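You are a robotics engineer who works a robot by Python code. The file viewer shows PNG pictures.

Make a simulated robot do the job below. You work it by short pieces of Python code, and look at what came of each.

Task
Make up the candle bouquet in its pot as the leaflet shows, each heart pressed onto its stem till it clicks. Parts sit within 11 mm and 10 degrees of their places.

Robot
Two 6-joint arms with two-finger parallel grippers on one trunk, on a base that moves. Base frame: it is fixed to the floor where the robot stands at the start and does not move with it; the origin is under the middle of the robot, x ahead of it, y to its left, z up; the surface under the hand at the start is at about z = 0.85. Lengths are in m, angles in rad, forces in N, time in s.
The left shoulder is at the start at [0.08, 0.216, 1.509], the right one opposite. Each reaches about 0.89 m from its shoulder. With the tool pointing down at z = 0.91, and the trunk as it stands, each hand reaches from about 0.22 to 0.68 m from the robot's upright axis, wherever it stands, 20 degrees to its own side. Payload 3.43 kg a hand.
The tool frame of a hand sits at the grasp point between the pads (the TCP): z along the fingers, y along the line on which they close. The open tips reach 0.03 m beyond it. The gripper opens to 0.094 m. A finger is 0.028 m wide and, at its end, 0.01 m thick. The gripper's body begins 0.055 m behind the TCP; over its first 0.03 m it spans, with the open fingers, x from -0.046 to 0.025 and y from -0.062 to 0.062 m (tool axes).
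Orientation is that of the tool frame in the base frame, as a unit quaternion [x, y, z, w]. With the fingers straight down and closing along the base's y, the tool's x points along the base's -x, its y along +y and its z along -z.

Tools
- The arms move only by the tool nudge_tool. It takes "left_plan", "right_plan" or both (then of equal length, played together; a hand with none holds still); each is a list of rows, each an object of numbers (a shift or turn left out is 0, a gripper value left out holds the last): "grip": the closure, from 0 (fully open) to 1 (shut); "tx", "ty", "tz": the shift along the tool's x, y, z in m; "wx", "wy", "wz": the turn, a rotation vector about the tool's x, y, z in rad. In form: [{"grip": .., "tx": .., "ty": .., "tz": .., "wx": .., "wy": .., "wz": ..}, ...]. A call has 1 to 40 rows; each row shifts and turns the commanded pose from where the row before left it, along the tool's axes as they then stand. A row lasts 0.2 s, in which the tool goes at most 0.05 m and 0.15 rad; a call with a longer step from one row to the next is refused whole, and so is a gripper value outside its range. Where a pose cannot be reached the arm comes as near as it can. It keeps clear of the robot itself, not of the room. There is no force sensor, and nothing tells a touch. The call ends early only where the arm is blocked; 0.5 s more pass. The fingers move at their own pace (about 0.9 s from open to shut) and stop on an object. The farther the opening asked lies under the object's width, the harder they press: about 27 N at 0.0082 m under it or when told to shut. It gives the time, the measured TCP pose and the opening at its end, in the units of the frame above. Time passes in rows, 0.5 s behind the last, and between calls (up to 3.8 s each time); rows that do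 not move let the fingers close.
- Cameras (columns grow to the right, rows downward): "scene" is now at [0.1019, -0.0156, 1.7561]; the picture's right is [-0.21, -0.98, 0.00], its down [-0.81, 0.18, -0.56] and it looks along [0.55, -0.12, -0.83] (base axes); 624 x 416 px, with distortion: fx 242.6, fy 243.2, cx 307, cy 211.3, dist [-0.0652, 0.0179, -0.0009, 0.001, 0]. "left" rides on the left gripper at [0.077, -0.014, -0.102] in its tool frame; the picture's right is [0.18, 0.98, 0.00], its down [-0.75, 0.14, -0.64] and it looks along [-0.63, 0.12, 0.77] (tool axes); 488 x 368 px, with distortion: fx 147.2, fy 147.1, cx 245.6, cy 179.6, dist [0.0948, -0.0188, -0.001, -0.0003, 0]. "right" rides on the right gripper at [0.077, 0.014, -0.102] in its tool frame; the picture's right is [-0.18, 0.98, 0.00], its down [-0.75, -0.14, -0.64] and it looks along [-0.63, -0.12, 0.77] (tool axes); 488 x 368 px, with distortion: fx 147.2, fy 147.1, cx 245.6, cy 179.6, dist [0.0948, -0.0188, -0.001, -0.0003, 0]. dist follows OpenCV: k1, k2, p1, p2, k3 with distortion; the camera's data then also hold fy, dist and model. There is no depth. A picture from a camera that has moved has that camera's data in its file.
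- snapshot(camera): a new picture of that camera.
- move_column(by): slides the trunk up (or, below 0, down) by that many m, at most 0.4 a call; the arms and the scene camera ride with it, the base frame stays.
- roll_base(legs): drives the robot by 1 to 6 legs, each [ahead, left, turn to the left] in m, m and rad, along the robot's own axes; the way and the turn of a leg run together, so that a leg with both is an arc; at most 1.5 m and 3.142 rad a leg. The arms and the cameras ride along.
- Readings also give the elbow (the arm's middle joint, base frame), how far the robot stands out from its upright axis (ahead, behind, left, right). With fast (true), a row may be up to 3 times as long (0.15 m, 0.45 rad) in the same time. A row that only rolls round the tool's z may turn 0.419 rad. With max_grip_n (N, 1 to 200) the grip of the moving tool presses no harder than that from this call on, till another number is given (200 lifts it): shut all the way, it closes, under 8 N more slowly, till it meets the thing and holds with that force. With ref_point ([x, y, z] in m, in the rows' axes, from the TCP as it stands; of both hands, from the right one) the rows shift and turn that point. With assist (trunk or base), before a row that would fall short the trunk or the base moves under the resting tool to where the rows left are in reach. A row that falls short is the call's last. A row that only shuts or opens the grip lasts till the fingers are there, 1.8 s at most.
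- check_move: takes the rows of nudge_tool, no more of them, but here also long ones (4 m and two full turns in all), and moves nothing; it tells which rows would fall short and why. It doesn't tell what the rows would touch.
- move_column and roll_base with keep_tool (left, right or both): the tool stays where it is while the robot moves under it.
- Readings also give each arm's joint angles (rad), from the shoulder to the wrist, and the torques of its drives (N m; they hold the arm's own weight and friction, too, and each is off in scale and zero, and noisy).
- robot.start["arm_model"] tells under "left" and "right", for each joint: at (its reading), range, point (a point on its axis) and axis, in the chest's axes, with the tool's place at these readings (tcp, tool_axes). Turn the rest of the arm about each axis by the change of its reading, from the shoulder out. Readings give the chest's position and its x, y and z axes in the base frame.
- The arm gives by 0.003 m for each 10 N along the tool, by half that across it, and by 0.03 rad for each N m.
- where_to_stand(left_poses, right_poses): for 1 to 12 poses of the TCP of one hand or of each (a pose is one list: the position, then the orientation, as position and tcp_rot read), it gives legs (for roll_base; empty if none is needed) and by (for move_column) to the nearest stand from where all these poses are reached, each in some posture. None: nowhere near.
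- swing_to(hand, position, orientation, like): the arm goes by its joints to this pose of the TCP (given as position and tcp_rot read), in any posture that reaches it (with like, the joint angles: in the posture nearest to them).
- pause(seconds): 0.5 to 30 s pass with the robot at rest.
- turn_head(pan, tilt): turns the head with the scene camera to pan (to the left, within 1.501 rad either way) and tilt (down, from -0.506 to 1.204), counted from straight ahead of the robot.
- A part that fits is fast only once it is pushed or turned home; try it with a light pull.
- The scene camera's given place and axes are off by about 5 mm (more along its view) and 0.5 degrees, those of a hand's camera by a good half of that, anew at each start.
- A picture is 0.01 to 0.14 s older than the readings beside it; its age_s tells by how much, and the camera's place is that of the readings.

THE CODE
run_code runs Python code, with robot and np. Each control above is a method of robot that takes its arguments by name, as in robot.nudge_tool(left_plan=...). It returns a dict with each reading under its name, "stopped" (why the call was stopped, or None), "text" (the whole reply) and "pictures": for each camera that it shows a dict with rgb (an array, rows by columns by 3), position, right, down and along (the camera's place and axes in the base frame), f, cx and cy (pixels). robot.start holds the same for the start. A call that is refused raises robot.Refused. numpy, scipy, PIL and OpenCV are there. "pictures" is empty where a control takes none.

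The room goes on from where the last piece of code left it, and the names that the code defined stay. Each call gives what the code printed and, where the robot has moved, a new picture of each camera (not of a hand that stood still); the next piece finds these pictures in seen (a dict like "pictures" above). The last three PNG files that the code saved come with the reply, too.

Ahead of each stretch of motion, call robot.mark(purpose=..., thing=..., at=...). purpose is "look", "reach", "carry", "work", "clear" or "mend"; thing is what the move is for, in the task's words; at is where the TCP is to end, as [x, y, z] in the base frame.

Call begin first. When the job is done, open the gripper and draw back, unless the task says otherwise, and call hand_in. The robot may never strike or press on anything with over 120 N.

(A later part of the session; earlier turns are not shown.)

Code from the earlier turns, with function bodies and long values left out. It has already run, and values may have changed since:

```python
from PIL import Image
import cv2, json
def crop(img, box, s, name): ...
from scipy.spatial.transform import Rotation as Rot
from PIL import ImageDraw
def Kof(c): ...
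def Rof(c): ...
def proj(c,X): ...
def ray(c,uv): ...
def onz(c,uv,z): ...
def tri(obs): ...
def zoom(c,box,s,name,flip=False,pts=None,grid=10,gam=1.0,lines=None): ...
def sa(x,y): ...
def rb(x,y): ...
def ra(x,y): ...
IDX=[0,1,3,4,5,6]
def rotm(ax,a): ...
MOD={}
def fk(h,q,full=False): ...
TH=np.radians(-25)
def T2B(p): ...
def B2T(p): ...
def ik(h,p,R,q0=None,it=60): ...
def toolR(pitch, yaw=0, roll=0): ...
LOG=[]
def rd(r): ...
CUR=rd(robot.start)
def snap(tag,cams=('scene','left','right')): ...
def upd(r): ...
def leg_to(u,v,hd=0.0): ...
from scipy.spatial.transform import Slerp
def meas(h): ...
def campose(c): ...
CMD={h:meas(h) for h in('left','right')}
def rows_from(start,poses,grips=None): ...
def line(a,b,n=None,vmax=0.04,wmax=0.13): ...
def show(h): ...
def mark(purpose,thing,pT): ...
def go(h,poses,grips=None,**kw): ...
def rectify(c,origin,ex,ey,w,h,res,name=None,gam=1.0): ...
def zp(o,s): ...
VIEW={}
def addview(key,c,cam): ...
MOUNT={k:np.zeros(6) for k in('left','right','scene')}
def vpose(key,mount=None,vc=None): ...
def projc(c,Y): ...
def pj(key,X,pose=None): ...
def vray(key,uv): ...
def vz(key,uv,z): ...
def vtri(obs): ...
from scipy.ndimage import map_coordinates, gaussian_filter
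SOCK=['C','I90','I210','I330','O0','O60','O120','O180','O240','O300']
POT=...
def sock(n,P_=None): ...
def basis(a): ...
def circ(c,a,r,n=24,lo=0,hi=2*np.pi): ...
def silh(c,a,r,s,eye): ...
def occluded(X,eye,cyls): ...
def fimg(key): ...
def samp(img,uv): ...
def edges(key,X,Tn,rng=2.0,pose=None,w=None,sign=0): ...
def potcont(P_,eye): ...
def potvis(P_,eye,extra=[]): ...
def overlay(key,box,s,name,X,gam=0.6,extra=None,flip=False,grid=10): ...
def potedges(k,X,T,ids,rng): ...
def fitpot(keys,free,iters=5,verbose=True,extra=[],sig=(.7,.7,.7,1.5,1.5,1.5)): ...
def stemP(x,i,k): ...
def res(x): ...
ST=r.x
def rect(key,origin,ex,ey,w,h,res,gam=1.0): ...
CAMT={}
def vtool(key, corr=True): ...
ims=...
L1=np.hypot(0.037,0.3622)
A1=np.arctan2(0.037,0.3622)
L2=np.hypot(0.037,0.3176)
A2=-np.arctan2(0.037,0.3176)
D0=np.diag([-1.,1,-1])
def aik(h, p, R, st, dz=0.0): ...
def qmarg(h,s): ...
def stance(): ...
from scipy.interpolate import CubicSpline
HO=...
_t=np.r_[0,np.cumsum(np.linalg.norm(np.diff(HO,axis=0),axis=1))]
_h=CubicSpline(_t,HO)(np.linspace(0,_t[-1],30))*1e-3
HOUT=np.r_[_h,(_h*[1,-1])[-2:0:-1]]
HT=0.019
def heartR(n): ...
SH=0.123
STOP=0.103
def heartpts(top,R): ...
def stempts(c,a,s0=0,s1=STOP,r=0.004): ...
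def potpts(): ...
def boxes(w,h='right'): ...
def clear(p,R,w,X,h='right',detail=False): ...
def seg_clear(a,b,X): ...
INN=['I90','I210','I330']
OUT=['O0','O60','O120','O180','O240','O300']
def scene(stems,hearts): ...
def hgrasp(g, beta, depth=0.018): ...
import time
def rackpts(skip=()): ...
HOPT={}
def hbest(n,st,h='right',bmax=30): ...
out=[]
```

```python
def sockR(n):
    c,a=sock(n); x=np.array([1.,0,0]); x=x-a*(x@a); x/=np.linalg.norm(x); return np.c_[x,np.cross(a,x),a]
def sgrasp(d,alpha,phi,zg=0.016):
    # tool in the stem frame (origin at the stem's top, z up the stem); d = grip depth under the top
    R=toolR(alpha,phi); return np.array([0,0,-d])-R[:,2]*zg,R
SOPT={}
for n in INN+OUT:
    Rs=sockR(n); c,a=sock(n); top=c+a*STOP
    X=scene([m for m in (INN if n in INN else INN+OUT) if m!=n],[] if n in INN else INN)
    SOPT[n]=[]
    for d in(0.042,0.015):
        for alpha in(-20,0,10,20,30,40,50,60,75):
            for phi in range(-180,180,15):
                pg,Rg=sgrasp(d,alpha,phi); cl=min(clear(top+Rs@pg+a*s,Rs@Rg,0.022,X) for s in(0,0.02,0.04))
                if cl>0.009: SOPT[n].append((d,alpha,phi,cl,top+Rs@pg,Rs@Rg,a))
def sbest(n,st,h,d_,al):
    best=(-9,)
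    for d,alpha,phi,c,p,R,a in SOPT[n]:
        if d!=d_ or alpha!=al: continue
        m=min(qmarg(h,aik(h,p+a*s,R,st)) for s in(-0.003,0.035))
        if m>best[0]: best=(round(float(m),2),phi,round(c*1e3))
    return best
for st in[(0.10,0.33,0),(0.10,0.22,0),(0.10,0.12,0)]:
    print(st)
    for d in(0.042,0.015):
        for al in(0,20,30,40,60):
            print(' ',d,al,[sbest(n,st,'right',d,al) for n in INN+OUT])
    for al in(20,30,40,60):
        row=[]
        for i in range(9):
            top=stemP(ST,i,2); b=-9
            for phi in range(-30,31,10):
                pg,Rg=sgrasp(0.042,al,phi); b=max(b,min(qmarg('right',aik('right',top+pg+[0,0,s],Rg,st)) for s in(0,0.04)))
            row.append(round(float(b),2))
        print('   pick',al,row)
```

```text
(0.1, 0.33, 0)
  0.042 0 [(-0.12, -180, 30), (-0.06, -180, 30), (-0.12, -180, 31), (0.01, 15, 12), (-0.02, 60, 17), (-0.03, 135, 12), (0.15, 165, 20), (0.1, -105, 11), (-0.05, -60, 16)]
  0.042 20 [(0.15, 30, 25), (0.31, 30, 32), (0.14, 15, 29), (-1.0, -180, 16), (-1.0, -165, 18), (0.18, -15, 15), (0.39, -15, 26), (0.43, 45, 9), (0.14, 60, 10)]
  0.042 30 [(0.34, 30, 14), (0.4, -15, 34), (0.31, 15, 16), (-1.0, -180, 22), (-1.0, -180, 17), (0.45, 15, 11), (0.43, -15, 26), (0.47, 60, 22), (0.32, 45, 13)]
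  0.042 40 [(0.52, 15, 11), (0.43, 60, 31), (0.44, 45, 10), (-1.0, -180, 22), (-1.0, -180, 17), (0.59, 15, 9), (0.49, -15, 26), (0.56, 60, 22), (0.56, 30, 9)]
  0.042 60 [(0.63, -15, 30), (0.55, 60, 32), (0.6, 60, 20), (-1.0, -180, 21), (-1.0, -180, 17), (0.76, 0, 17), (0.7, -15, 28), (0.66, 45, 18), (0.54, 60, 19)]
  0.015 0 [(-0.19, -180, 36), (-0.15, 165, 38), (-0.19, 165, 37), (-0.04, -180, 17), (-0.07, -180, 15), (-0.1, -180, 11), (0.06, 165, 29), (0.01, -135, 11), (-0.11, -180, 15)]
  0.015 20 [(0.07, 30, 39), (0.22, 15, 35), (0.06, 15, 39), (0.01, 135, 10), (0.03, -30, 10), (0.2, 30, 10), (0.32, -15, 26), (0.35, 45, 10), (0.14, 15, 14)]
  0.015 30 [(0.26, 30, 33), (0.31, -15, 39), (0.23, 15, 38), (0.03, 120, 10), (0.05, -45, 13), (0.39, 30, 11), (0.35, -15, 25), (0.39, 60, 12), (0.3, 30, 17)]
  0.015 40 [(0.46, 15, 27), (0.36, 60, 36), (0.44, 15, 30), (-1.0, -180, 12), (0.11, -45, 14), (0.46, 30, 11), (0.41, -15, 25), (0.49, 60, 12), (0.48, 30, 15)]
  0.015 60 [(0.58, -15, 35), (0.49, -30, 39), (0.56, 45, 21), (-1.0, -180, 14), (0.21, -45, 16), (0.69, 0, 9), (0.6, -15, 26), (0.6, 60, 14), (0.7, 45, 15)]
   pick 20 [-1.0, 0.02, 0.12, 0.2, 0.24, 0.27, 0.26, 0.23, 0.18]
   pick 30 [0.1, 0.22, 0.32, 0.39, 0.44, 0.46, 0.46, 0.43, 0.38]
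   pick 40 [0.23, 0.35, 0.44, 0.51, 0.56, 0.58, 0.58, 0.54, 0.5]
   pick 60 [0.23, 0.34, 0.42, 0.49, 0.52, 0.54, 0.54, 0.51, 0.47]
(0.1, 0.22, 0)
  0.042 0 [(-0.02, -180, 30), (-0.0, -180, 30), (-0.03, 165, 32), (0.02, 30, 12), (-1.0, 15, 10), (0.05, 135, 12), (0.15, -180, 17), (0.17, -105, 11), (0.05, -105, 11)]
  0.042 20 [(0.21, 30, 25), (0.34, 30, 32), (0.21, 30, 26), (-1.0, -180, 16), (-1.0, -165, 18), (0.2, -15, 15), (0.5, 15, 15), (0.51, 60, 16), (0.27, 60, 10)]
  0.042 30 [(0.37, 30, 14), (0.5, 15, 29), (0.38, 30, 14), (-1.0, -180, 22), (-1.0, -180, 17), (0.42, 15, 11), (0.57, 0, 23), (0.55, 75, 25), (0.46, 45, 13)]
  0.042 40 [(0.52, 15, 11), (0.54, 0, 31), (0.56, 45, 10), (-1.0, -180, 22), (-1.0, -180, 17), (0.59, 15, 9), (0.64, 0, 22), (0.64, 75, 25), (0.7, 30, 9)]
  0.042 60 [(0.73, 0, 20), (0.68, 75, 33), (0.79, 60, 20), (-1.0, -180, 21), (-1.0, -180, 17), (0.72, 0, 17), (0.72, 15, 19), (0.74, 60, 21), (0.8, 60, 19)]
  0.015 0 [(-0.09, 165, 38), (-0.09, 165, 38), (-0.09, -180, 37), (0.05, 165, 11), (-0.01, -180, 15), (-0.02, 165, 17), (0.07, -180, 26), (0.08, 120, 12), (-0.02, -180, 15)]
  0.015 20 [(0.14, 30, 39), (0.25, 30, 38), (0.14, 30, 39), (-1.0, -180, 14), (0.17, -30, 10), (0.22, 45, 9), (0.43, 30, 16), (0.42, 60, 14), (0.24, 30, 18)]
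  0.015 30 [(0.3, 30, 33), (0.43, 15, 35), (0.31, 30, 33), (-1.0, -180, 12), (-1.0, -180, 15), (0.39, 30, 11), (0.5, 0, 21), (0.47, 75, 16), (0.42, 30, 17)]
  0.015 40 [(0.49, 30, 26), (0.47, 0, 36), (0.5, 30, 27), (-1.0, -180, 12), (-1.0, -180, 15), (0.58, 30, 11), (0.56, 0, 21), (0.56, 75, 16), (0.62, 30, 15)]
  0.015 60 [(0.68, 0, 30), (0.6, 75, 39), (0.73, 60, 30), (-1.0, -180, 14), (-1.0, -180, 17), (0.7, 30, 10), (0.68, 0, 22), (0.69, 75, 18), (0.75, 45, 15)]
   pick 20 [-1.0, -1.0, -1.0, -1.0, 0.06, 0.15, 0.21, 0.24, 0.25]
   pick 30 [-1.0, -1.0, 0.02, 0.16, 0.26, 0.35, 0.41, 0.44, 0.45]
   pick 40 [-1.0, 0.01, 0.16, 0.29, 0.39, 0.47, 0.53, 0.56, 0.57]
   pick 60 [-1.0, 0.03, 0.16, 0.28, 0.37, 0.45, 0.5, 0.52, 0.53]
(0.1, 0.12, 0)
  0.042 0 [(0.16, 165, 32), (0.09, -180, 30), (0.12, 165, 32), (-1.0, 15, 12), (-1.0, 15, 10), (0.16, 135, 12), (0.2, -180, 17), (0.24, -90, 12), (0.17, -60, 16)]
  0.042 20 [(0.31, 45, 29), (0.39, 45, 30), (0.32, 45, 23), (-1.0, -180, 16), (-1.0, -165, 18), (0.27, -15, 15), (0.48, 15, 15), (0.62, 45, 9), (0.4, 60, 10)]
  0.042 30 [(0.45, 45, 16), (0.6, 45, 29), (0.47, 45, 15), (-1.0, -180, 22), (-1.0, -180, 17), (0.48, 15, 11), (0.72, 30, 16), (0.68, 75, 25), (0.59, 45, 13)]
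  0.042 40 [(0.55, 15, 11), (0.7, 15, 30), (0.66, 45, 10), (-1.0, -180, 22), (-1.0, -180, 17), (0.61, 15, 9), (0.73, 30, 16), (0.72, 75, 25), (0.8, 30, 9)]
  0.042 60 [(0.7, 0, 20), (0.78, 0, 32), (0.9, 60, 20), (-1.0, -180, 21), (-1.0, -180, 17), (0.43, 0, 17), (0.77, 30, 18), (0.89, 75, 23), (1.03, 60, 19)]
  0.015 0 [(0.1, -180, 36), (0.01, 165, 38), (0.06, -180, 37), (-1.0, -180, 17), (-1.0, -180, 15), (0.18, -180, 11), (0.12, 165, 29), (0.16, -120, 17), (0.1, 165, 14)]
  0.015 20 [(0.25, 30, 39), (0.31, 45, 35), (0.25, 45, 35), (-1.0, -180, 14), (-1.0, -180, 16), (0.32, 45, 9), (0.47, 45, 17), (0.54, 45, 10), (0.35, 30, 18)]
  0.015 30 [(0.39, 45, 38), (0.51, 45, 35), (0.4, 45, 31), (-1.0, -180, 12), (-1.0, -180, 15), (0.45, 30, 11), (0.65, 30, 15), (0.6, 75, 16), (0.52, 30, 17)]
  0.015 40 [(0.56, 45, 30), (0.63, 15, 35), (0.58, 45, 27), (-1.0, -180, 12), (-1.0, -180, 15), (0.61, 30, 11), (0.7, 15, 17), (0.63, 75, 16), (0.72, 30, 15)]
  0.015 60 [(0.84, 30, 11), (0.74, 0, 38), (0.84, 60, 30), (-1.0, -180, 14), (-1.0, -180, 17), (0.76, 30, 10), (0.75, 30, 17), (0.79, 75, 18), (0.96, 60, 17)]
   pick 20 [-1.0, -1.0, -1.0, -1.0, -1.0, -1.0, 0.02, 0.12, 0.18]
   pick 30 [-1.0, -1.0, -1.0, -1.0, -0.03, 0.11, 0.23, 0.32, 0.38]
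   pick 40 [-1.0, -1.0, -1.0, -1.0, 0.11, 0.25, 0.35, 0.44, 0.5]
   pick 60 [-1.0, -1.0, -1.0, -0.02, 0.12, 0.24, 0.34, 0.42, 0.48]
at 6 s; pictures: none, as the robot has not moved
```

```python
def st_from_sh(su,sv,hd,h='right'):
    o=rotm([0,0,1],np.radians(hd))@[0.0796,-0.2156 if h=='right' else 0.2156,0]; return (su-o[0],sv-o[1],hd)
def st_pol(az,r,h='right',hd=0): return st_from_sh(POT['u']-r*np.cos(np.radians(az)),POT['v']-r*np.sin(np.radians(az)),hd,h)
for n in('O0','O60'):
    print(n,'stems')
    for az in(-15,0,15,30,45,60):
        rows_=[]
        for r_ in(0.42,0.45,0.48,0.51,0.54,0.57):
            st=st_pol(az,r_); best=(-9,)
            for d,alpha,phi,c,p,R,a in SOPT[n]:
                if alpha>60: continue
                m=min(qmarg('right',aik('right',p+a*s,R,st)) for s in(-0.003,0.035))
                if m>best[0]: best=(round(float(m),2),d,alpha,phi,round(c*1e3))
            rows_.append(best)
        print(az,rows_)
for n in INN+OUT:
    print(n,'hearts')
    for az in(0,15,30,45,60):
        print(' ',az,[ (r_,float(hbest(n,st_pol(az,r_),bmax=0)[0]),float(hbest(n,st_pol(az,r_),bmax=20)[0])) for r_ in(0.48,0.51,0.54,0.57,0.60,0.63,0.66)])
```

```text
0.23, 0.015, 10, 30, 12), (-1.0, 0.042, -20, -30, 12)]
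60 [(0.39, 0.015, 60, 105, 9), (0.43, 0.015, 60, 105, 9), (0.48, 0.015, 60, 105, 9), (0.52, 0.015, 60, 105, 9), (0.5, 0.015, 60, 105, 9), (0.28, 0.015, 60, 105, 9)]
O60 stems
-15 [(0.56, 0.015, 60, -45, 16), (0.6, 0.015, 60, -45, 16), (0.65, 0.015, 60, -45, 16), (0.69, 0.015, 60, -45, 16), (0.73, 0.015, 60, -45, 16), (0.77, 0.015, 60, -45, 16)]
0 [(0.37, 0.015, 60, -45, 16), (0.42, 0.015, 60, -45, 16), (0.46, 0.015, 60, -45, 16), (0.51, 0.015, 60, -45, 16), (0.47, 0.015, 60, -45, 16), (0.3, 0.015, -20, 150, 10)]
15 [(0.22, 0.015, 60, -45, 16), (0.27, 0.015, 60, -45, 16), (0.32, 0.015, 60, -45, 16), (0.27, 0.015, 40, -45, 14), (0.23, 0.015, 10, 30, 15), (-1.0, 0.042, -20, -15, 15)]
30 [(0.1, 0.015, 60, -45, 16), (0.16, 0.015, 60, -45, 16), (0.14, 0.015, 40, -45, 14), (0.18, 0.015, -20, 150, 10), (0.06, 0.015, 10, 30, 15), (-1.0, 0.042, -20, -15, 15)]
45 [(0.0, 0.015, 60, -45, 16), (0.05, 0.015, 40, -45, 14), (0.11, 0.015, -20, 150, 10), (0.2, 0.015, 10, 60, 16), (-1.0, 0.042, -20, -15, 15), (-1.0, 0.042, -20, -15, 15)]
60 [(0.04, 0.015, 60, 150, 11), (0.07, 0.015, 50, 150, 11), (0.11, 0.015, 20, 120, 14), (0.2, 0.015, 10, 60, 16), (-1.0, 0.042, -20, -15, 15), (-1.0, 0.042, -20, -15, 15)]
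I90 hearts
  0 [(0.48, -0.23, -0.2), (0.51, -0.18, -0.14), (0.54, -0.11, -0.08), (0.57, -0.04, -0.0), (0.6, 0.05, 0.09), (0.63, 0.16, 0.17), (0.66, -1.0, -1.0)]
  15 [(0.48, -0.23, -0.15), (0.51, -0.17, -0.1), (0.54, -0.1, -0.03), (0.57, -0.01, 0.04), (0.6, 0.09, 0.12), (0.63, 0.05, 0.23), (0.66, -1.0, -0.02)]
  30 [(0.48, -0.22, -0.1), (0.51, -0.16, -0.05), (0.54, -0.08, 0.02), (0.57, 0.01, 0.09), (0.6, 0.14, 0.17), (0.63, -1.0, 0.28), (0.66, -1.0, -0.0)]
  45 [(0.48, -0.21, -0.06), (0.51, -0.14, -0.0), (0.54, -0.06, 0.06), (0.57, 0.04, 0.13), (0.6, 0.05, 0.21), (0.63, -1.0, 0.3), (0.66, -1.0, 0.01)]
  60 [(0.48, -0.21, -0.03), (0.51, -0.13, 0.03), (0.54, -0.04, 0.09), (0.57, 0.07, 0.16), (0.6, -1.0, 0.25), (0.63, -1.0, 0.32), (0.66, -1.0, 0.03)]
I210 hearts
  0 [(0.48, -0.23, 0.05), (0.51, -0.18, 0.08), (0.54, -0.13, 0.12), (0.57, -0.08, 0.16), (0.6, -0.02, 0.21), (0.63, 0.06, 0.26), (0.66, 0.14, 0.32)]
  15 [(0.48, -0.23, 0.1), (0.51, -0.18, 0.13), (0.54, -0.13, 0.16), (0.57, -0.08, 0.2), (0.6, -0.02, 0.24), (0.63, 0.05, 0.29), (0.66, 0.13, 0.35)]
  30 [(0.48, -0.23, 0.12), (0.51, -0.18, 0.14), (0.54, -0.13, 0.17), (0.57, -0.08, 0.21), (0.6, -0.02, 0.25), (0.63, 0.05, 0.3), (0.66, 0.13, 0.36)]
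  45 [(0.48, -0.23, 0.1), (0.51, -0.18, 0.13), (0.54, -0.13, 0.16), (0.57, -0.08, 0.2), (0.6, -0.02, 0.24), (0.63, 0.05, 0.29), (0.66, 0.13, 0.35)]
  60 [(0.48, -0.23, 0.05), (0.51, -0.18, 0.08), (0.54, -0.13, 0.12), (0.57, -0.08, 0.16), (0.6, -0.02, 0.21), (0.63, 0.06, 0.26), (0.66, 0.14, 0.32)]
I330 hearts
  0 [(0.48, -0.21, -0.03), (0.51, -0.13, 0.03), (0.54, -0.04, 0.09), (0.57, 0.08, 0.16), (0.6, -1.0, 0.25), (0.63, -1.0, 0.32), (0.66, -1.0, 0.03)]
  15 [(0.48, -0.21, -0.06), (0.51, -0.14, -0.0), (0.54, -0.06, 0.06), (0.57, 0.05, 0.13), (0.6, 0.05, 0.21), (0.63, -1.0, 0.3), (0.66, -1.0, 0.01)]
  30 [(0.48, -0.22, -0.1), (0.51, -0.16, -0.04), (0.54, -0.08, 0.02), (0.57, 0.01, 0.09), (0.6, 0.14, 0.17), (0.63, -1.0, 0.28), (0.66, -1.0, -0.0)]
  45 [(0.48, -0.23, -0.15), (0.51, -0.17, -0.09), (0.54, -0.1, -0.03), (0.57, -0.01, 0.04), (0.6, 0.09, 0.12), (0.63, 0.05, 0.23), (0.66, -1.0, -0.02)]
  60 [(0.48, -0.23, -0.2), (0.51, -0.18, -0.14), (0.54, -0.11, -0.08), (0.57, -0.04, -0.0), (0.6, 0.05, 0.09), (0.63, 0.16, 0.17), (0.66, -1.0, -1.0)]
O0 hearts
  0 [(0.48, 0.06, 0.09), (0.51, -1.0, 0.17), (0.54, -1.0, 0.28), (0.57, -1.0, 0.01), (0.6, -1.0, -1.0), (0.63, -1.0, -1.0), (0.66, -1.0, -1.0)]
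  15 [(0.48, 0.04, 0.08), (0.51, -1.0, 0.16), (0.54, -1.0, 0.27), (0.57, -1.0, 0.04), (0.6, -1.0, -1.0), (0.63, -1.0, -1.0), (0.66, -1.0, -1.0)]
  30 [(0.48, -0.01, 0.06), (0.51, -0.02, 0.14), (0.54, -1.0, 0.24), (0.57, -1.0, 0.11), (0.6, -1.0, -1.0), (0.63, -1.0, -1.0), (0.66, -1.0, -1.0)]
  45 [(0.48, -0.06, 0.02), (0.51, 0.07, 0.09), (0.54, -1.0, 0.18), (0.57, -1.0, 0.21), (0.6, -1.0, -1.0), (0.63, -1.0, -1.0), (0.66, -1.0, -1.0)]
  60 [(0.48, -0.11, -0.02), (0.51, -0.01, 0.04), (0.54, 0.12, 0.12), (0.57, -1.0, 0.22), (0.6, -1.0, 0.07), (0.63, -1.0, -1.0), (0.66, -1.0, -1.0)]
O60 hearts
  0 [(0.48, -0.11, -0.03), (0.51, -0.01, 0.04), (0.54, 0.12, 0.12), (0.57, -1.0, 0.22), (0.6, -1.0, 0.07), (0.63, -1.0, -1.0), (0.66, -1.0, -1.0)]
  15 [(0.48, -0.06, 0.02), (0.51, 0.07, 0.09), (0.54, -1.0, 0.18), (0.57, -1.0, 0.21), (0.6, -1.0, -1.0), (0.63, -1.0, -1.0), (0.66, -1.0, -1.0)]
  30 [(0.48, -0.01, 0.05), (0.51, -0.02, 0.13), (0.54, -1.0, 0.24), (0.57, -1.0, 0.11), (0.6, -1.0, -1.0), (0.63, -1.0, -1.0), (0.66, -1.0, -1.0)]
  45 [(0.48, 0.04, 0.08), (0.51, -1.0, 0.16), (0.54, -1.0, 0.27), (0.57, -1.0, 0.04), (0.6, -1.0, -1.0), (0.63, -1.0, -1.0), (0.66, -1.0, -1.0)]
  60 [(0.48, 0.06, 0.09), (0.51, -1.0, 0.17), (0.54, -1.0, 0.28), (0.57, -1.0, 0.01), (0.6, -1.0, -1.0), (0.63, -1.0, -1.0), (0.66, -1.0, -1.0)]
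O120 hearts
  0 [(0.48, -0.13, 0.01), (0.51, -0.09, 0.05), (0.54, -0.04, 0.1), (0.57, 0.01, 0.14), (0.6, 0.07, 0.2), (0.63, 0.14, 0.26), (0.66, 0.22, 0.33)]
  15 [(0.48, -0.15, -0.07), (0.51, -0.1, -0.02), (0.54, -0.04, 0.03), (0.57, 0.02, 0.09), (0.6, 0.09, 0.16), (0.63, 0.18, 0.21), (0.66, 0.07, 0.08)]
  30 [(0.48, -0.15, -0.13), (0.51, -0.09, -0.06), (0.54, -0.02, 0.01), (0.57, 0.06, 0.1), (0.6, 0.16, 0.16), (0.63, -0.03, 0.13), (0.66, -1.0, -1.0)]
  45 [(0.48, -0.14, -0.08), (0.51, -0.06, -0.02), (0.54, 0.02, 0.06), (0.57, 0.14, 0.14), (0.6, -1.0, 0.23), (0.63, -1.0, -1.0), (0.66, -1.0, -1.0)]
  60 [(0.48, -0.11, -0.03), (0.51, -0.01, 0.04), (0.54, 0.12, 0.12), (0.57, -1.0, 0.22), (0.6, -1.0, 0.07), (0.63, -1.0, -1.0), (0.66, -1.0, -1.0)]
O180 hearts
  0 [(0.48, -0.02, 0.2), (0.51, 0.0, 0.25), (0.54, 0.03, 0.33), (0.57, 0.06, 0.42), (0.6, 0.1, 0.48), (0.63, 0.14, 0.51), (0.66, 0.19, 0.54)]
  15 [(0.48, -0.03, 0.21), (0.51, -0.01, 0.29), (0.54, 0.02, 0.37), (0.57, 0.05, 0.43), (0.6, 0.09, 0.45), (0.63, 0.14, 0.48), (0.66, 0.19, 0.51)]
  30 [(0.48, -0.06, 0.26), (0.51, -0.03, 0.28), (0.54, -0.0, 0.3), (0.57, 0.04, 0.33), (0.6, 0.08, 0.37), (0.63, 0.13, 0.4), (0.66, 0.19, 0.45)]
  45 [(0.48, -0.1, 0.12), (0.51, -0.06, 0.16), (0.54, -0.02, 0.19), (0.57, 0.02, 0.23), (0.6, 0.07, 0.27), (0.63, 0.13, 0.32), (0.66, 0.19, 0.37)]
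  60 [(0.48, -0.13, 0.01), (0.51, -0.09, 0.05), (0.54, -0.04, 0.1), (0.57, 0.01, 0.14), (0.6, 0.07, 0.2), (0.63, 0.14, 0.26), (0.66, 0.22, 0.33)]
O240 hearts
  0 [(0.48, -0.13, 0.01), (0.51, -0.09, 0.05), (0.54, -0.04, 0.09), (0.57, 0.01, 0.14), (0.6, 0.07, 0.2), (0.63, 0.14, 0.26), (0.66, 0.22, 0.33)]
  15 [(0.48, -0.1, 0.12), (0.51, -0.06, 0.15), (0.54, -0.03, 0.19), (0.57, 0.02, 0.23), (0.6, 0.07, 0.27), (0.63, 0.13, 0.32), (0.66, 0.19, 0.37)]
  30 [(0.48, -0.06, 0.25), (0.51, -0.03, 0.28), (0.54, -0.0, 0.3), (0.57, 0.04, 0.33), (0.6, 0.08, 0.36), (0.63, 0.13, 0.4), (0.66, 0.19, 0.44)]
  45 [(0.48, -0.03, 0.21), (0.51, -0.01, 0.29), (0.54, 0.02, 0.37), (0.57, 0.05, 0.42), (0.6, 0.09, 0.45), (0.63, 0.14, 0.48), (0.66, 0.19, 0.51)]
  60 [(0.48, -0.02, 0.2), (0.51, 0.0, 0.25), (0.54, 0.03, 0.33), (0.57, 0.06, 0.42), (0.6, 0.1, 0.48), (0.63, 0.14, 0.51), (0.66, 0.19, 0.54)]
O300 hearts
  0 [(0.48, -0.11, -0.02), (0.51, -0.01, 0.04), (0.54, 0.12, 0.12), (0.57, -1.0, 0.22), (0.6, -1.0, 0.07), (0.63, -1.0, -1.0), (0.66, -1.0, -1.0)]
  15 [(0.48, -0.14, -0.07), (0.51, -0.06, -0.01), (0.54, 0.03, 0.06), (0.57, 0.14, 0.14), (0.6, -1.0, 0.23), (0.63, -1.0, -1.0), (0.66, -1.0, -1.0)]
  30 [(0.48, -0.15, -0.13), (0.51, -0.09, -0.07), (0.54, -0.02, 0.01), (0.57, 0.06, 0.1), (0.6, 0.16, 0.16), (0.63, -1.0, 0.13), (0.66, -1.0, -1.0)]
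  45 [(0.48, -0.15, -0.08), (0.51, -0.1, -0.03), (0.54, -0.04, 0.03), (0.57, 0.02, 0.09), (0.6, 0.1, 0.16), (0.63, 0.19, 0.21), (0.66, 0.07, 0.07)]
  60 [(0.48, -0.13, 0.01), (0.51, -0.09, 0.05), (0.54, -0.04, 0.09), (0.57, 0.01, 0.14), (0.6, 0.07, 0.2), (0.63, 0.14, 0.26), (0.66, 0.22, 0.33)]
at 6 s; pictures: none, as the robot has not moved
```

```python
a=zoom(VIEW['start.scene']['rgb'],(150,270,450,380),4.5,'a.png',gam=0.45,grid=20)
b=zoom(VIEW['leaflet.scene']['rgb'],(150,270,450,380),4.5,'b.png',gam=0.45,grid=20)
Image.fromarray(np.vstack([np.array(a),np.array(b)])).save('a.png')
for z in(0.1,0.3,1.0,1.4): print(z,vz('leaflet.scene',[(280,343),(320,338),(370,340)],z)-[0.1,-0.02,0])
print(vtri([('start.scene',(265.5,295.5)),('leaflet.scene',(231,340))]))
print(CUR['stands out'])
zoom(VIEW['leaflet.scene']['rgb'],(160,130,410,280),5,'b.png',gam=0.7,grid=0)
```

```text
0.1 [[ 0.2864  0.1119  0.1   ]
 [ 0.2613 -0.1341  0.1   ]
 [ 0.1813 -0.4319  0.1   ]]
0.3 [[ 0.2644  0.0963  0.3   ]
 [ 0.2424 -0.12    0.3   ]
 [ 0.172  -0.3819  0.3   ]]
1.0 [[ 0.1875  0.0416  1.    ]
 [ 0.176  -0.0707  1.    ]
 [ 0.1395 -0.2067  1.    ]]
1.4 [[ 0.1435  0.0103  1.4   ]
 [ 0.1382 -0.0426  1.4   ]
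 [ 0.1209 -0.1066  1.4   ]]
(array([0.4815, 0.4134, 0.0101]), array([ 0.4918,  0.5296, -0.6055, -0.2846]))
[0.825, 0.413, 0.363, 0.379]
at 6 s; pictures: a.png, b.png
```

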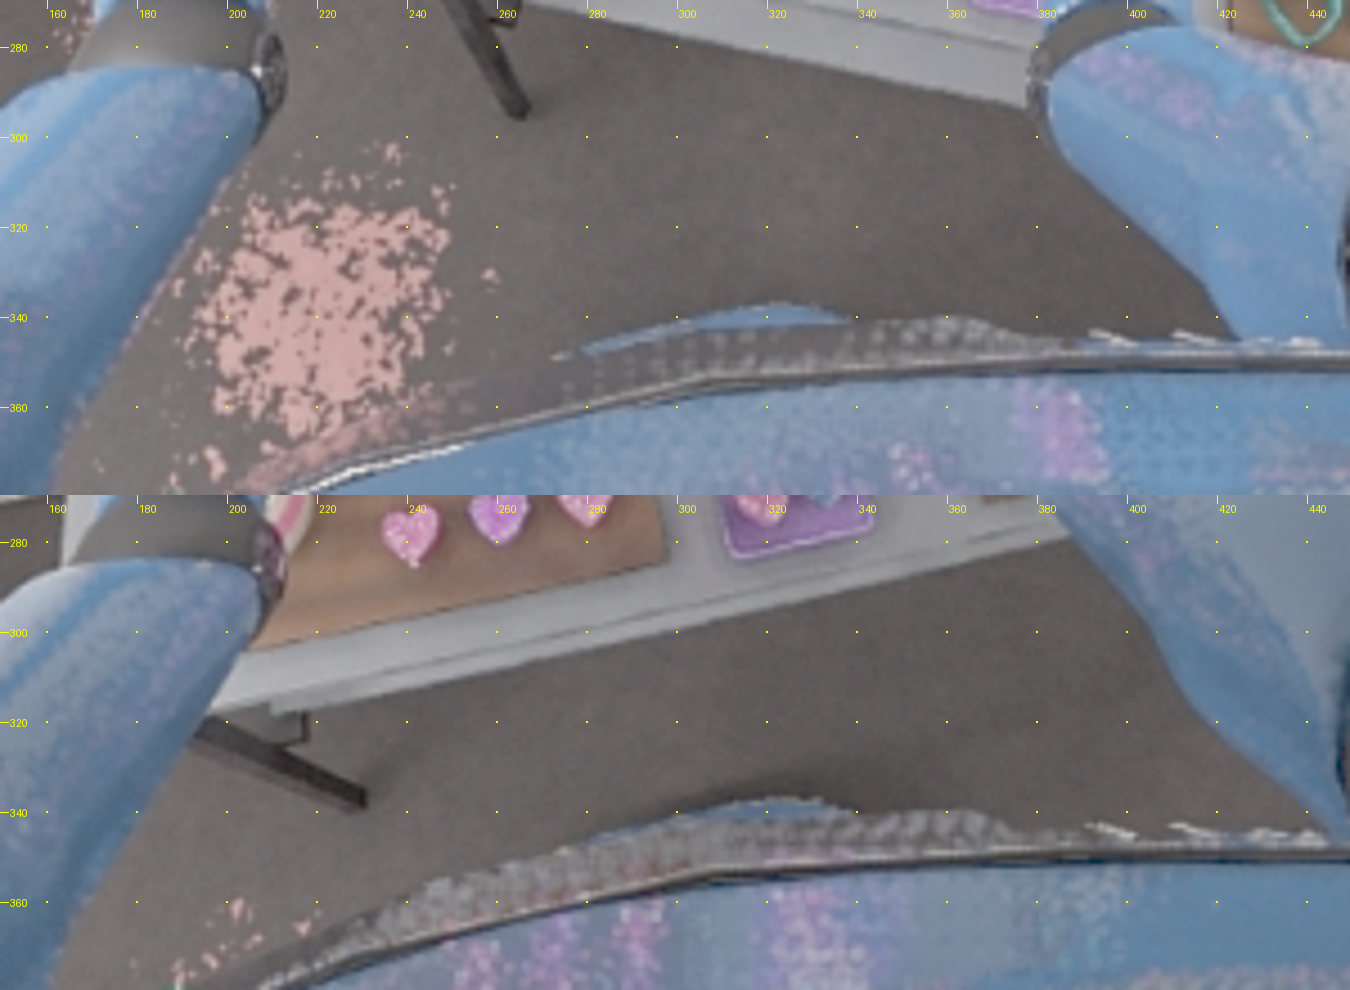

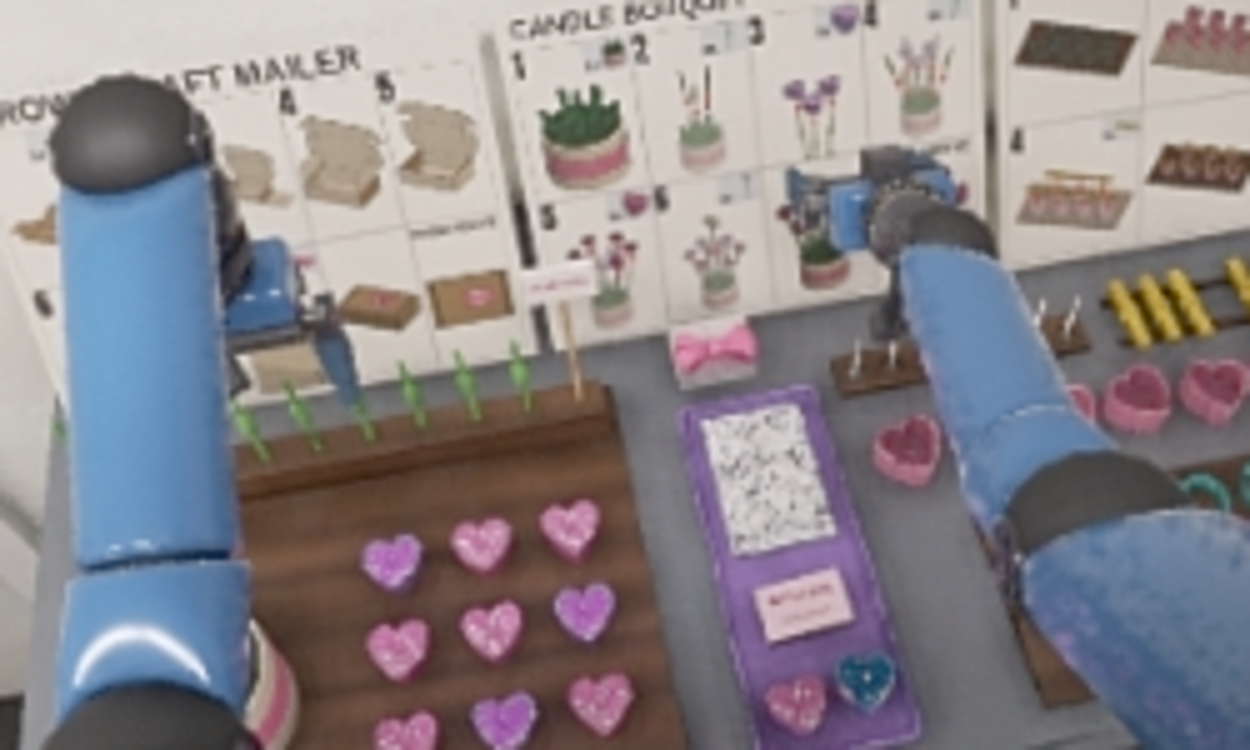

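```python
def boxes(w,h='right'):
    g=w/2; cy=0.014 if h=='right' else -0.014
    return np.array([[-.014,.014,g,g+.010,0,.03],[-.014,.014,-g-.010,-g,0,.03],[-.014,.014,g,g+.015,-.055,0],[-.014,.014,-g-.015,-g,-.055,0],
      [-.046,.025,-.062,.062,-.085,-.055],[-.046,.036,-.066,.066,-.14,-.085],[.03,.10,cy-.028,cy+.028,-.145,-.088],[-.042,.042,-.042,.042,-.25,-.14]])
def evalpose(h,p,R,w,st,X):
    s=aik(h,p,R,st)
    if s is None: return -1,-1
    return qmarg(h,s),min(clear(p,R,w,X,h),seg_clear(s[1],s[2],X)-0.048)
def pickbest(i,al,st,X,d=0.042,w=0.026):
    best=(-9,)
    for phi in range(-30,46,5):
        pg,Rg=sgrasp(d,al,phi); top=stemP(ST,i,2)
        e=[evalpose('right',top+pg+[0,0,s],Rg,w,st,X) for s in(0,0.04)]
        m=min(x[0] for x in e); c=min(x[1] for x in e); sc=min(m/0.25,c/0.018)
        if sc>best[0]: best=(round(float(sc),2),phi,round(float(m),2),round(c*1e3))
    return best
def placebest(n,al,st,X,d=0.042,w=0.024,phis=range(-45,91,5)):
    best=(-9,); Rs=sockR(n); c_,a=sock(n)
    for phi in phis:
        pg,Rg=sgrasp(d,al,phi)
        e=[evalpose('right',c_+a*(STOP+s)+Rs@pg,Rs@Rg,w,st,X) for s in(-0.003,0.035)]
        m=min(x[0] for x in e); c=min(x[1] for x in e); sc=min(m/0.25,c/0.018)
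        if sc>best[0]: best=(round(float(sc),2),phi,round(float(m),2),round(c*1e3))
    return best
order=['I90','I210','I330']
out=[]
for u in(0.12,0.15):
  for v in(0.22,0.27,0.32,0.37):
    for al in(20,25,30):
        st=(u,v,0); r_=[]
        for i,n in enumerate(order):
            X=scene(order[:i],[]); r_+=[pickbest(i,al,st,np.r_[X,rackpts(range(i+1))]),placebest(n,al,st,X,phis=range(-30,61,15))]
        out.append((min(x[0] for x in r_),st,al,r_))
out.sort(key=lambda x:-x[0])
for o in out[:8]: print(o)
```

```text
(0.72, (0.12, 0.37, 0), 30, [(0.72, -15, 0.19, 13), (1.3, 15, 0.32, 40), (0.76, -20, 0.28, 14), (1.3, 60, 0.32, 39), (0.76, -20, 0.4, 14), (0.82, 0, 0.27, 15)])
(0.72, (0.15, 0.32, 0), 30, [(0.72, -15, 0.21, 13), (1.23, 30, 0.31, 40), (0.75, -20, 0.33, 14), (1.21, -15, 0.3, 32), (0.76, -20, 0.48, 14), (0.82, 0, 0.25, 15)])
(0.68, (0.15, 0.37, 0), 25, [(0.73, -20, 0.31, 13), (0.81, 30, 0.2, 40), (0.73, -20, 0.45, 13), (1.03, 60, 0.26, 39), (0.73, -20, 0.57, 13), (0.68, 15, 0.17, 20)])
(0.66, (0.12, 0.32, 0), 30, [(0.66, 5, 0.17, 12), (1.3, 30, 0.33, 40), (0.66, -10, 0.21, 12), (1.46, 60, 0.37, 39), (0.76, -20, 0.26, 14), (0.82, 0, 0.27, 15)])
(0.66, (0.12, 0.37, 0), 25, [(0.66, 0, 0.23, 12), (0.89, 15, 0.22, 40), (0.73, -20, 0.22, 13), (1.22, 45, 0.3, 36), (0.73, -20, 0.34, 13), (0.75, 15, 0.19, 20)])
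(0.66, (0.15, 0.27, 0), 30, [(0.66, 5, 0.18, 12), (1.24, 30, 0.31, 40), (0.71, -15, 0.18, 13), (1.35, 0, 0.34, 29), (0.76, -20, 0.3, 14), (0.95, 60, 0.24, 19)])
(0.66, (0.15, 0.32, 0), 25, [(0.66, 0, 0.28, 12), (0.82, 30, 0.2, 40), (0.73, -20, 0.28, 13), (1.16, 60, 0.29, 39), (0.73, -20, 0.43, 13), (0.75, 15, 0.19, 20)])
(0.66, (0.15, 0.37, 0), 30, [(0.76, -20, 0.35, 14), (1.24, 30, 0.31, 40), (0.66, 5, 0.69, 12), (1.11, -30, 0.28, 32), (0.67, -25, 0.58, 12), (0.82, 0, 0.25, 15)])
at 6 s; pictures: none, as the robot has not moved
```

```python
def boxpts(w,h,step=0.015):
    X=[]
    for b in boxes(w,h):
        g=np.meshgrid(*[np.linspace(b[2*k],b[2*k+1],max(2,int((b[2*k+1]-b[2*k])/step)+1)) for k in range(3)],indexing='ij')
        Y=np.stack(g,-1).reshape(-1,3); on=np.any([(np.isclose(Y[:,k],b[2*k])|np.isclose(Y[:,k],b[2*k+1])) for k in range(3)],axis=0); X.append(Y[on])
    return np.concatenate(X)
cL=VIEW['start.left']['c']
maskL=np.zeros((368,488),np.uint8)
cv2.fillPoly(maskL,[np.array([(45,368),(110,265),(120,250),(118,222),(140,198),(345,215),(358,228),(370,265),(425,368)])],1)
Y=boxpts(0.0,'left'); Y=Y[Y[:,2]>-0.056]; uv=projc(cL,(Y-CAMT['left'][0])@CAMT['left'][1]); cv2.fillPoly(maskL,[cv2.convexHull(uv[(np.abs(Y[:,1])<0.02)&(np.abs(Y[:,0])<0.015)].astype(np.int32))],1)
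maskL[:4]=1;maskL[-4:]=1;maskL[:,:4]=1;maskL[:,-4:]=1
distL=cv2.distanceTransform(1-maskL,cv2.DIST_L2,5)
ROI=np.array([sock(n)[0]+sock(n)[1]*s for n in SOCK for s in(-0.01,0.05,STOP,0.14)])
STS=[(0.14,0.35,0),(0.0,0.14,0),(0.125,0.17,0),(0.03,0.216,0)]
BP=boxpts(0.056,'right',0.025); ENV=[]
for n in('O120','O60','I90','O180'):
    Rh=heartR(n); top=sock(n)[0]+sock(n)[1]*SH
    for g in(90,-90):
        for beta in(0,20):
            pg,Rg=hgrasp(g,beta); ENV.append(top+Rh@pg+BP@(Rh@Rg).T)
    pg,Rg=sgrasp(0.042 if n!='O60' else 0.015,30 if n!='O60' else 10,20); ENV.append(sock(n)[0]+sock(n)[1]*STOP+sockR(n)@pg+BP@(sockR(n)@Rg).T)
pg,Rg=sgrasp(0.042,30,0); ENV.append(stemP(ST,0,2)+pg+BP@Rg.T)
ENV=np.concatenate(ENV+[scene(INN+OUT,INN+OUT),rackpts()]); ENV=ENV[ENV[:,1]>0.29][::3]; print(len(ENV))
tab=np.array([[u,v,0.865] for u in np.arange(0.45,1.05,0.03) for v in np.arange(0.3,0.45,0.03)]); ENV=np.r_[ENV,tab]
PC=np.array([POT['u'],POT['v'],0])
def obs_eval(x,full=False):
    az,D,z,yaw,pitch,roll=x
    cam=PC+[D*np.cos(np.radians(az)),D*np.sin(np.radians(az)),z]; R=toolR(pitch,yaw,roll); p=cam-R@CAMT['left'][0]; Rc=R@CAMT['left'][1]
    Y=(ROI-cam)@Rc
    if (Y[:,2]<0.02).any() or (np.hypot(Y[:,0],Y[:,1])/Y[:,2]>1.9).any(): return -9
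    uv=projc(cL,Y); ij=np.round(uv).astype(int)
    if (ij<0).any() or (ij[:,0]>487).any() or (ij[:,1]>367).any(): return -8
    dm=distL[ij[:,1],ij[:,0]].min()
    if dm<3: return -7
    m=min(qmarg('left',aik('left',p,R,st)) for st in STS)
    if m<0.15: return -6+m
    c=clear(p,R,0.0,ENV,'left')
    if c<0.04: return -4+c
    e=np.array([-np.sin(np.radians(az)),np.cos(np.radians(az)),0])
    sc=np.linalg.norm(projc(cL,(ROI+e*1e-3-cam)@Rc)-uv,axis=1); sv=np.linalg.norm(projc(cL,(ROI+[0,0,1e-3]-cam)@Rc)-uv,axis=1)
    if full: return p,R,uv,m,c,sc.mean(),sv.mean()
    return sc.mean()+0.3*sv.mean()
def sep(az,D):
    cam=PC+[D*np.cos(np.radians(az)),D*np.sin(np.radians(az)),0]; T=np.array([sock(n)[0]+sock(n)[1]*0.09 for n in SOCK[1:]])-cam
    a=np.sort(np.arctan2(T[:,1],T[:,0])); return np.degrees(np.diff(a)).min()
print([(az,round(sep(az,0.24),1)) for az in range(95,146,3)])
rng=np.random.default_rng(0); cand=[]
for k in range(25000):
    x=np.array([rng.uniform(98,125),rng.uniform(0.2,0.28),rng.uniform(1.03,1.05),rng.uniform(-110,10),rng.uniform(0,100),rng.uniform(-50,50)])
    s=obs_eval(x)
    if s>0: cand.append((s,x))
cand.sort(key=lambda c:-c[0]); print(len(cand))
for s,x in cand[:12]:
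    o=obs_eval(x,True); print(round(s,2),x,o[2].mean(0),o[3:])
```

```text
1605
[(95, np.float64(0.7)), (98, np.float64(1.1)), (101, np.float64(0.6)), (104, np.float64(0.4)), (107, np.float64(0.1)), (110, np.float64(1.2)), (113, np.float64(0.7)), (116, np.float64(0.2)), (119, np.float64(0.9)), (122, np.float64(1.4)), (125, np.float64(1.0)), (128, np.float64(1.0)), (131, np.float64(1.4)), (134, np.float64(0.4)), (137, np.float64(0.2)), (140, np.float64(0.2)), (143, np.float64(1.0))]
0
at 6 s; pictures: none, as the robot has not moved
```

```python
from collections import Counter
cand=[];cnt=Counter()
for k in range(60000):
    x=np.array([rng.uniform(98,145),rng.uniform(0.2,0.33),rng.uniform(1.03,1.10),rng.uniform(-120,40),rng.uniform(-10,110),rng.uniform(-120,120)])
    s=obs_eval(x); cnt[round(s)]+=1
    if s>-5: cand.append((s,x))
cand.sort(key=lambda c:-c[0]); print(cnt)
for s,x in cand[:14]:
    o=obs_eval(x,True); print(round(s,3),x,(o[2].mean(0),o[3:]) if s>0 else '')
```

```text
Counter({-9: 44369, -7: 9892, -8: 5393, -6: 227, -4: 118, 1: 1})
0.856 [125.2541   0.3093   1.0465 -26.2904  69.9192 117.2146] (array([329.3307, 133.656 ]), (np.float64(0.295498804139394), np.float64(0.041028757403578094), np.float64(0.6353421802131101), np.float64(0.7355282791338833)))
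-3.977 [133.7178   0.3143   1.0464 -45.6087  64.7924  58.8753] 
-3.977 [130.0407   0.3104   1.044  -44.7335  54.9828  62.3671] 
-3.978 [123.9017   0.3255   1.0988 -49.8344  39.3212  73.0421] 
-3.983 [136.2068   0.3077   1.0341 -50.3341  62.3122 -69.1498] 
-3.984 [ 99.0326   0.2935   1.0591 -66.7847  63.5695 -18.2551] 
-3.984 [136.1581   0.2952   1.0308 -46.8019  60.9976  47.2612] 
-3.985 [134.4101   0.3138   1.0739 -42.6578  73.148   67.2853] 
-3.986 [136.5653   0.3167   1.0531 -49.1946  72.5691 -51.4603] 
-3.988 [129.8459   0.283    1.0464 -59.0099  59.8026  46.6728] 
-3.988 [131.0755   0.3268   1.0478 -20.0428  66.3784  -0.2073] 
-3.989 [135.374    0.308    1.0802 -48.4344  59.4455  54.7487] 
-3.989 [137.9616   0.295    1.047  -59.4811  58.701   33.4588] 
-3.99 [ 98.8735   0.2924   1.0691 -61.4654  56.9411 -12.7656]
at 6 s; pictures: none, as the robot has not moved
```

```python
def obs_pose(x):
    az,D,z,yaw,pitch,roll=x
    cam=PC+[D*np.cos(np.radians(az)),D*np.sin(np.radians(az)),z]; R=toolR(pitch,yaw,roll); return cam,cam-R@CAMT['left'][0],R
sdL=distL-cv2.distanceTransform(maskL,cv2.DIST_L2,5)
def obs_cost(x,ROI,ENV,STS,full=False,cmin=0.04):
    cam,p,R=obs_pose(x); Rc=R@CAMT['left'][1]; Y=(ROI-cam)@Rc
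    if (Y[:,2]<0.02).any(): return 100
    rr=np.hypot(Y[:,0],Y[:,1])/Y[:,2]
    if rr.max()>1.9: return 50+rr.max()
    uv=projc(cL,Y); uc=np.clip(uv,[0,0],[487,367]); d=map_coordinates(sdL,[uc[:,1],uc[:,0]],order=1)-np.abs(uv-uc).sum(1)
    m=min(qmarg('left',aik('left',p,R,st)) for st in STS); c=clear(p,R,0.0,ENV,'left')
    e=np.array([-np.sin(np.radians(x[0])),np.cos(np.radians(x[0])),0])
    sc=np.linalg.norm(projc(cL,(ROI+e*1e-3-cam)@Rc)-uv,axis=1).mean(); sv=np.linalg.norm(projc(cL,(ROI+[0,0,1e-3]-cam)@Rc)-uv,axis=1).mean()
    if full: return dict(uv=uv.mean(0),dmask=d.min(),m=m,c=c,sc=sc,sv=sv)
    return -(sc+0.3*sv)+0.05*max(0,4-d.min())+5*max(0,0.2-m)+60*max(0,cmin-c)+0.002*abs(x[5])+0.001*abs(x[4])
from scipy.optimize import differential_evolution
def envof(items):
    E_=[]
    for kind,n,a1,a2 in items:
        if kind=='h':
            Rh=heartR(n); top=sock(n)[0]+sock(n)[1]*SH; pg,Rg=hgrasp(a1,a2); E_.append(top+Rh@pg+BP@(Rh@Rg).T)
        elif kind=='s':
            pg,Rg=sgrasp(0.042,a1,a2); E_.append(sock(n)[0]+sock(n)[1]*STOP+sockR(n)@pg+BP@(sockR(n)@Rg).T)
        else:
            pg,Rg=sgrasp(0.042,a1,a2); E_.append(stemP(ST,n,2)+pg+BP@Rg.T)
    return np.concatenate(E_)
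ROI1=np.array([sock(n)[0]+sock(n)[1]*s for n in INN for s in(-0.005,0.05,STOP,0.135)])
E1=np.r_[envof([('h','I90',90,0),('h','I90',90,-20),('h','I90',-90,20),('h','I210',90,20),('s','I90',30,15),('r',0,30,0)]),scene(INN,INN),rackpts(),tab]; E1=E1[E1[:,1]>0.29][::2]
for azr in[(98,112),(112,130)]:
    r=differential_evolution(obs_cost,[azr,(0.16,0.3),(1.04,1.07),(-110,20),(0,100),(-60,60)],args=(ROI1,E1,STS[:2]),seed=1,maxiter=60,popsize=20,polish=False)
    print(r.x,obs_cost(r.x,ROI1,E1,STS[:2],True),obs_pose(r.x)[1])
```

```text
[110.3382   0.2436   1.0504 -29.4076  67.1876  -0.6982] {'uv': array([ 69.8301, 113.1054]), 'dmask': np.float64(4.396531581878662), 'm': np.float64(0.543783510746843), 'c': np.float64(0.040562401779723915), 'sc': np.float64(1.6531351519252935), 'sv': np.float64(1.1127897811721412)} [0.6297 0.4631 1.0817]
[113.19     0.2429   1.0491 -27.0276  66.6203  -1.7182] {'uv': array([ 69.774 , 113.9665]), 'dmask': np.float64(4.067959785461426), 'm': np.float64(0.5233386432175586), 'c': np.float64(0.04060307947440085), 'sc': np.float64(1.662388454095547), 'sv': np.float64(1.1041462454261366)} [0.6214 0.4639 1.0789]
at 6 s; pictures: none, as the robot has not moved
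```

```python
OB={}
for azr in[(99,102),(128,132)]:
    r=differential_evolution(obs_cost,[azr,(0.16,0.3),(1.04,1.07),(-110,20),(0,100),(-60,60)],args=(ROI1,E1,STS[:2]),seed=1,maxiter=60,popsize=20,polish=False)
    OB[azr[0]]=r.x; cam,p,R=obs_pose(r.x)
    print(r.x,obs_cost(r.x,ROI1,E1,STS[:2],True),p,[aik('left',p,R,st)[0] for st in STS[:2]])
st=STS[0]
for i,n in enumerate(order):
    X=scene(order[:i],[]); print(i,n,pickbest(i,30,st,np.r_[X,rackpts(range(i+1))]),placebest(n,30,st,X))
    print([(phi,[round(float(x),3) for x in evalpose('right',stemP(ST,i,2)+sgrasp(0.042,30,phi)[0],sgrasp(0.042,30,phi)[1],0.026,st,np.r_[X,rackpts(range(i+1))])]) for phi in(-10,0,10,20,30)])
```

```text
[101.7201   0.2689   1.066  -36.2833  65.1414   0.8595] {'uv': array([ 62.0616, 107.1926]), 'dmask': np.float64(3.991422653198242), 'm': np.float64(0.5805838294834242), 'c': np.float64(0.04014821265437763), 'sc': np.float64(1.5769823375793803), 'sv': np.float64(1.046604689025609)} [0.6529 0.4821 1.0932] [array([ 0.0936, -0.1936,  0.    ,  1.985 ,  0.8236, -0.9648, -0.924 ]), array([ 0.5096,  0.3694,  0.    ,  1.3025,  1.0659, -1.2322, -1.3008])]
[130.2491   0.2493   1.0429 -10.1135  67.5414  -2.0444] {'uv': array([ 70.0315, 115.9727]), 'dmask': np.float64(4.775232315063477), 'm': np.float64(0.4280140623887405), 'c': np.float64(0.04193195321049041), 'sc': np.float64(1.6107527552366652), 'sv': np.float64(1.0696646002028478)} [0.5626 0.4675 1.0746] [array([-0.3928, -0.5248,  0.    ,  2.1376, -0.4416, -0.4826,  0.516 ]), array([ 0.4552, -0.073 ,  0.    ,  1.7858,  0.8456, -0.8172, -0.8944])]
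0 I90 (0.76, -20, 0.2, 14) (1.26, 25, 0.32, 40)
[(-10, [0.311, 0.012]), (0, [0.394, 0.012]), (10, [0.448, 0.012]), (20, [0.469, 0.01]), (30, [0.458, 0.007])]
1 I210 (0.67, -25, 0.31, 12) (1.25, 65, 0.31, 38)
[(-10, [0.463, 0.009]), (0, [0.534, 0.012]), (10, [0.575, 0.012]), (20, [0.584, 0.01]), (30, [0.559, 0.007])]
2 I330 (0.76, -20, 0.5, 14) (0.82, 0, 0.25, 15)
[(-10, [0.586, 0.01]), (0, [0.645, 0.011]), (10, [0.673, 0.012]), (20, [0.667, 0.01]), (30, [0.63, 0.007])]
at 6 s; pictures: none, as the robot has not moved
```

```python
def G(w): return float(np.clip(1-w/0.094,0,1))
def path(wps,vmax=0.04,wmax=0.125,blend=0.03,n=None,ease=True):
    # polyline through poses with rounded corners, cut into rows; ends exactly at the last pose
    Pp=[wps[0][0]];Q=[Rot.from_matrix(wps[0][1]).as_quat()]
    for a,b in zip(wps[:-1],wps[1:]):
        w=Rot.from_matrix(a[1].T@b[1]).as_rotvec(); m=max(1,int(np.ceil(max(np.linalg.norm(b[0]-a[0])/0.001,np.linalg.norm(w)/0.004))))
        for x in np.arange(1,m+1)/m:
            Pp.append(a[0]+(b[0]-a[0])*x); q=Rot.from_matrix(a[1]@Rot.from_rotvec(w*x).as_matrix()).as_quat(); Q.append(q if q@Q[-1]>0 else -q)
    Z=np.c_[np.array(Pp),np.array(Q)]
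    if blend>0 and len(wps)>2:
        k=min(int(blend/0.001),len(Z)-1); Zp=np.r_[2*Z[0]-Z[k:0:-1],Z,2*Z[-1]-Z[-2:-k-2:-1]]; ker=np.bartlett(2*k+1); ker/=ker.sum()
        Z=np.stack([np.convolve(Zp[:,j],ker,'valid') for j in range(7)],1)
    Rs=Rot.from_quat(Z[:,3:]); dt=np.maximum(np.linalg.norm(np.diff(Z[:,:3],axis=0),axis=1)/vmax,(Rs[:-1].inv()*Rs[1:]).magnitude()/wmax)+1e-9
    T=np.r_[0,np.cumsum(dt)]
    if n is None: n=max(1,int(np.ceil(T[-1]-1e-3))); n+=(1 if ease and n>=2 else 0)
    s=np.ones(n)
    if ease and n>=3: s[0]=s[-1]=0.5
    ts=np.minimum(np.cumsum(s)/s.sum()*T[-1],T[-1]); sl=Slerp(T,Rs)
    out=[(np.array([np.interp(t,T,Z[:,j]) for j in range(3)]),sl(t).as_matrix()) for t in ts]; out[-1]=(wps[-1][0].copy(),wps[-1][1].copy())
    return out
def chk(h,poses,w,X,st=None,verbose=True):
    st=stance() if st is None else st
    e=np.array([evalpose(h,p,R,w,st,X) for p,R in poses]); qs=[aik(h,p,R,st) for p,R in poses]
    dq=max([np.abs(a[0]-b[0]).max() for a,b in zip(qs[:-1],qs[1:]) if a and b]+[0])
    if verbose: print(h,len(poses),'rows; min joint margin %.2f (row %d), min clearance %.0f mm (row %d), max dq %.2f'%(e[:,0].min(),e[:,0].argmin(),e[:,1].min()*1e3,e[:,1].argmin(),dq))
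    return e
def go2(pl,pr,gl=None,gr=None,**kw):
    r=upd(robot.nudge_tool(left_plan=rows_from(CMD['left'],pl,gl),right_plan=rows_from(CMD['right'],pr,gr),**kw)); CMD['left']=pl[-1]; CMD['right']=pr[-1]; show('left'); show('right'); return r
def snapv(tag,cams=('scene','left','right')):
    pp=snap(tag,cams)
    for cam,c in pp.items(): addview(tag+'.'+cam,c,cam)
def roll(u,v,hd=0.0,**kw):
    r=upd(robot.roll_base(legs=[leg_to(u,v,np.radians(hd))],**kw))
    for h in('left','right'): CMD[h]=meas(h)
    print('t',CUR['time_s'],'stance',np.array(stance()),CMD['left'][0],CMD['right'][0],CUR['stands out']); return r
pg,Rg=sgrasp(0.042,30,5); GP=(stemP(ST,0,2)+pg,Rg)
HOV=(GP[0]-Rg[:,2]*0.075,Rg); print(GP[0],HOV[0])
sh=np.array([0.04,0.37,0]); pre=(HOV[0]-sh+[-0.01,-0.06,0.02],Rg)
ps=path([CMD['right'],(np.array([0.80,-0.25,1.05]),toolR(48)),pre])
chk('right',ps,0.094,np.r_[scene([],[]),rackpts()])
mark('reach','first stem',GP[0])
go('right',ps,[G(0.026)]*len(ps))
snapv('pre0')
roll(0.14,0.35)
snapv('s1')
```

```text
[0.7922 0.3622 0.9606] [0.7548 0.3589 1.0256]
right 9 rows; min joint margin 0.28 (row 0), min clearance 43 mm (row 5), max dq 0.29
right meas [ 0.7039 -0.0718  1.0476] err mm [-0.9229 -0.7329  2.0458] rot err deg [-0.207  -0.0761 -0.0936] w 0.0264 q [-0.36, 0.271, 0.0, 1.592, -0.14, -1.354, 0.264] chest z 1.5077
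t 11.4 stance [ 0.1467  0.3335 -0.7784] [0.7568 0.5156 1.1141] [0.746  0.2783 1.0472] [0.656, 0.41, 0.351, 0.383]
at 11 s; pictures: scene, right, left
```

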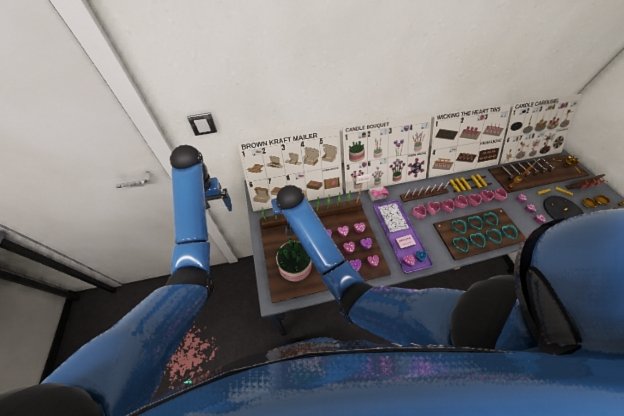

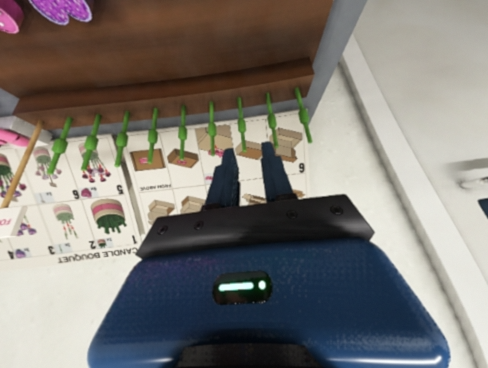

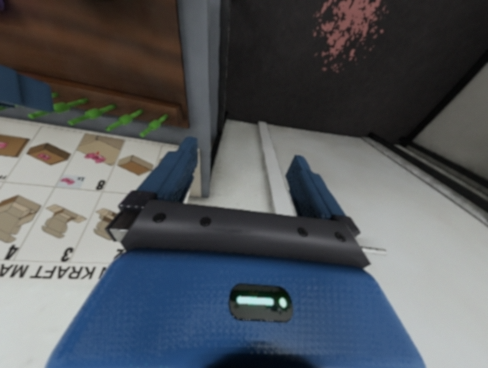

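```python
def rectstem(key,base,a,s0,s1,hw=0.015,res=0.000125,gam=1.0):
    eye=vpose(key)[0]; w=eye-base; w-=a*(w@a); e=np.cross(a,w); e/=np.linalg.norm(e)
    return rect(key,base+a*s1-e*hw,e,-a,2*hw,s1-s0,res,gam)
def ruler(im,s1,res,step=0.01):
    im=Image.fromarray(im); d=ImageDraw.Draw(im)
    for s in np.arange(np.floor(s1/step)*step,s1-im.height*res,-step):
        y=(s1-s)/res; d.line([(0,y),(12,y)],fill=(255,0,0)); d.text((14,y-5),'%.0f'%(s*1e3),fill=(255,0,0))
    d.line([(im.width/2,0),(im.width/2,im.height)],fill=(255,0,0))
    return np.array(im)
Z=np.array([0,0,1.])
ims=[ruler(rectstem(k,stemP(ST,i,0)*[1,1,0],Z,0.88,1.005),1.005,0.000125) for k,i in[('s1.right',0),('s1.right',4),('s1.right',7),('pre0.right',7),('start.right',1),('start.left',3),('s1.left',1)]]
Image.fromarray(np.hstack(ims)).save('a.png')
zoom(VIEW['pre0.right']['rgb'],(0,0,488,368),3,'b.png',grid=20)
zoom(VIEW['s1.right']['rgb'],(0,60,340,250),4.5,'c.png',grid=10)
```

```text
at 11 s; pictures: a.png, b.png, c.png
```

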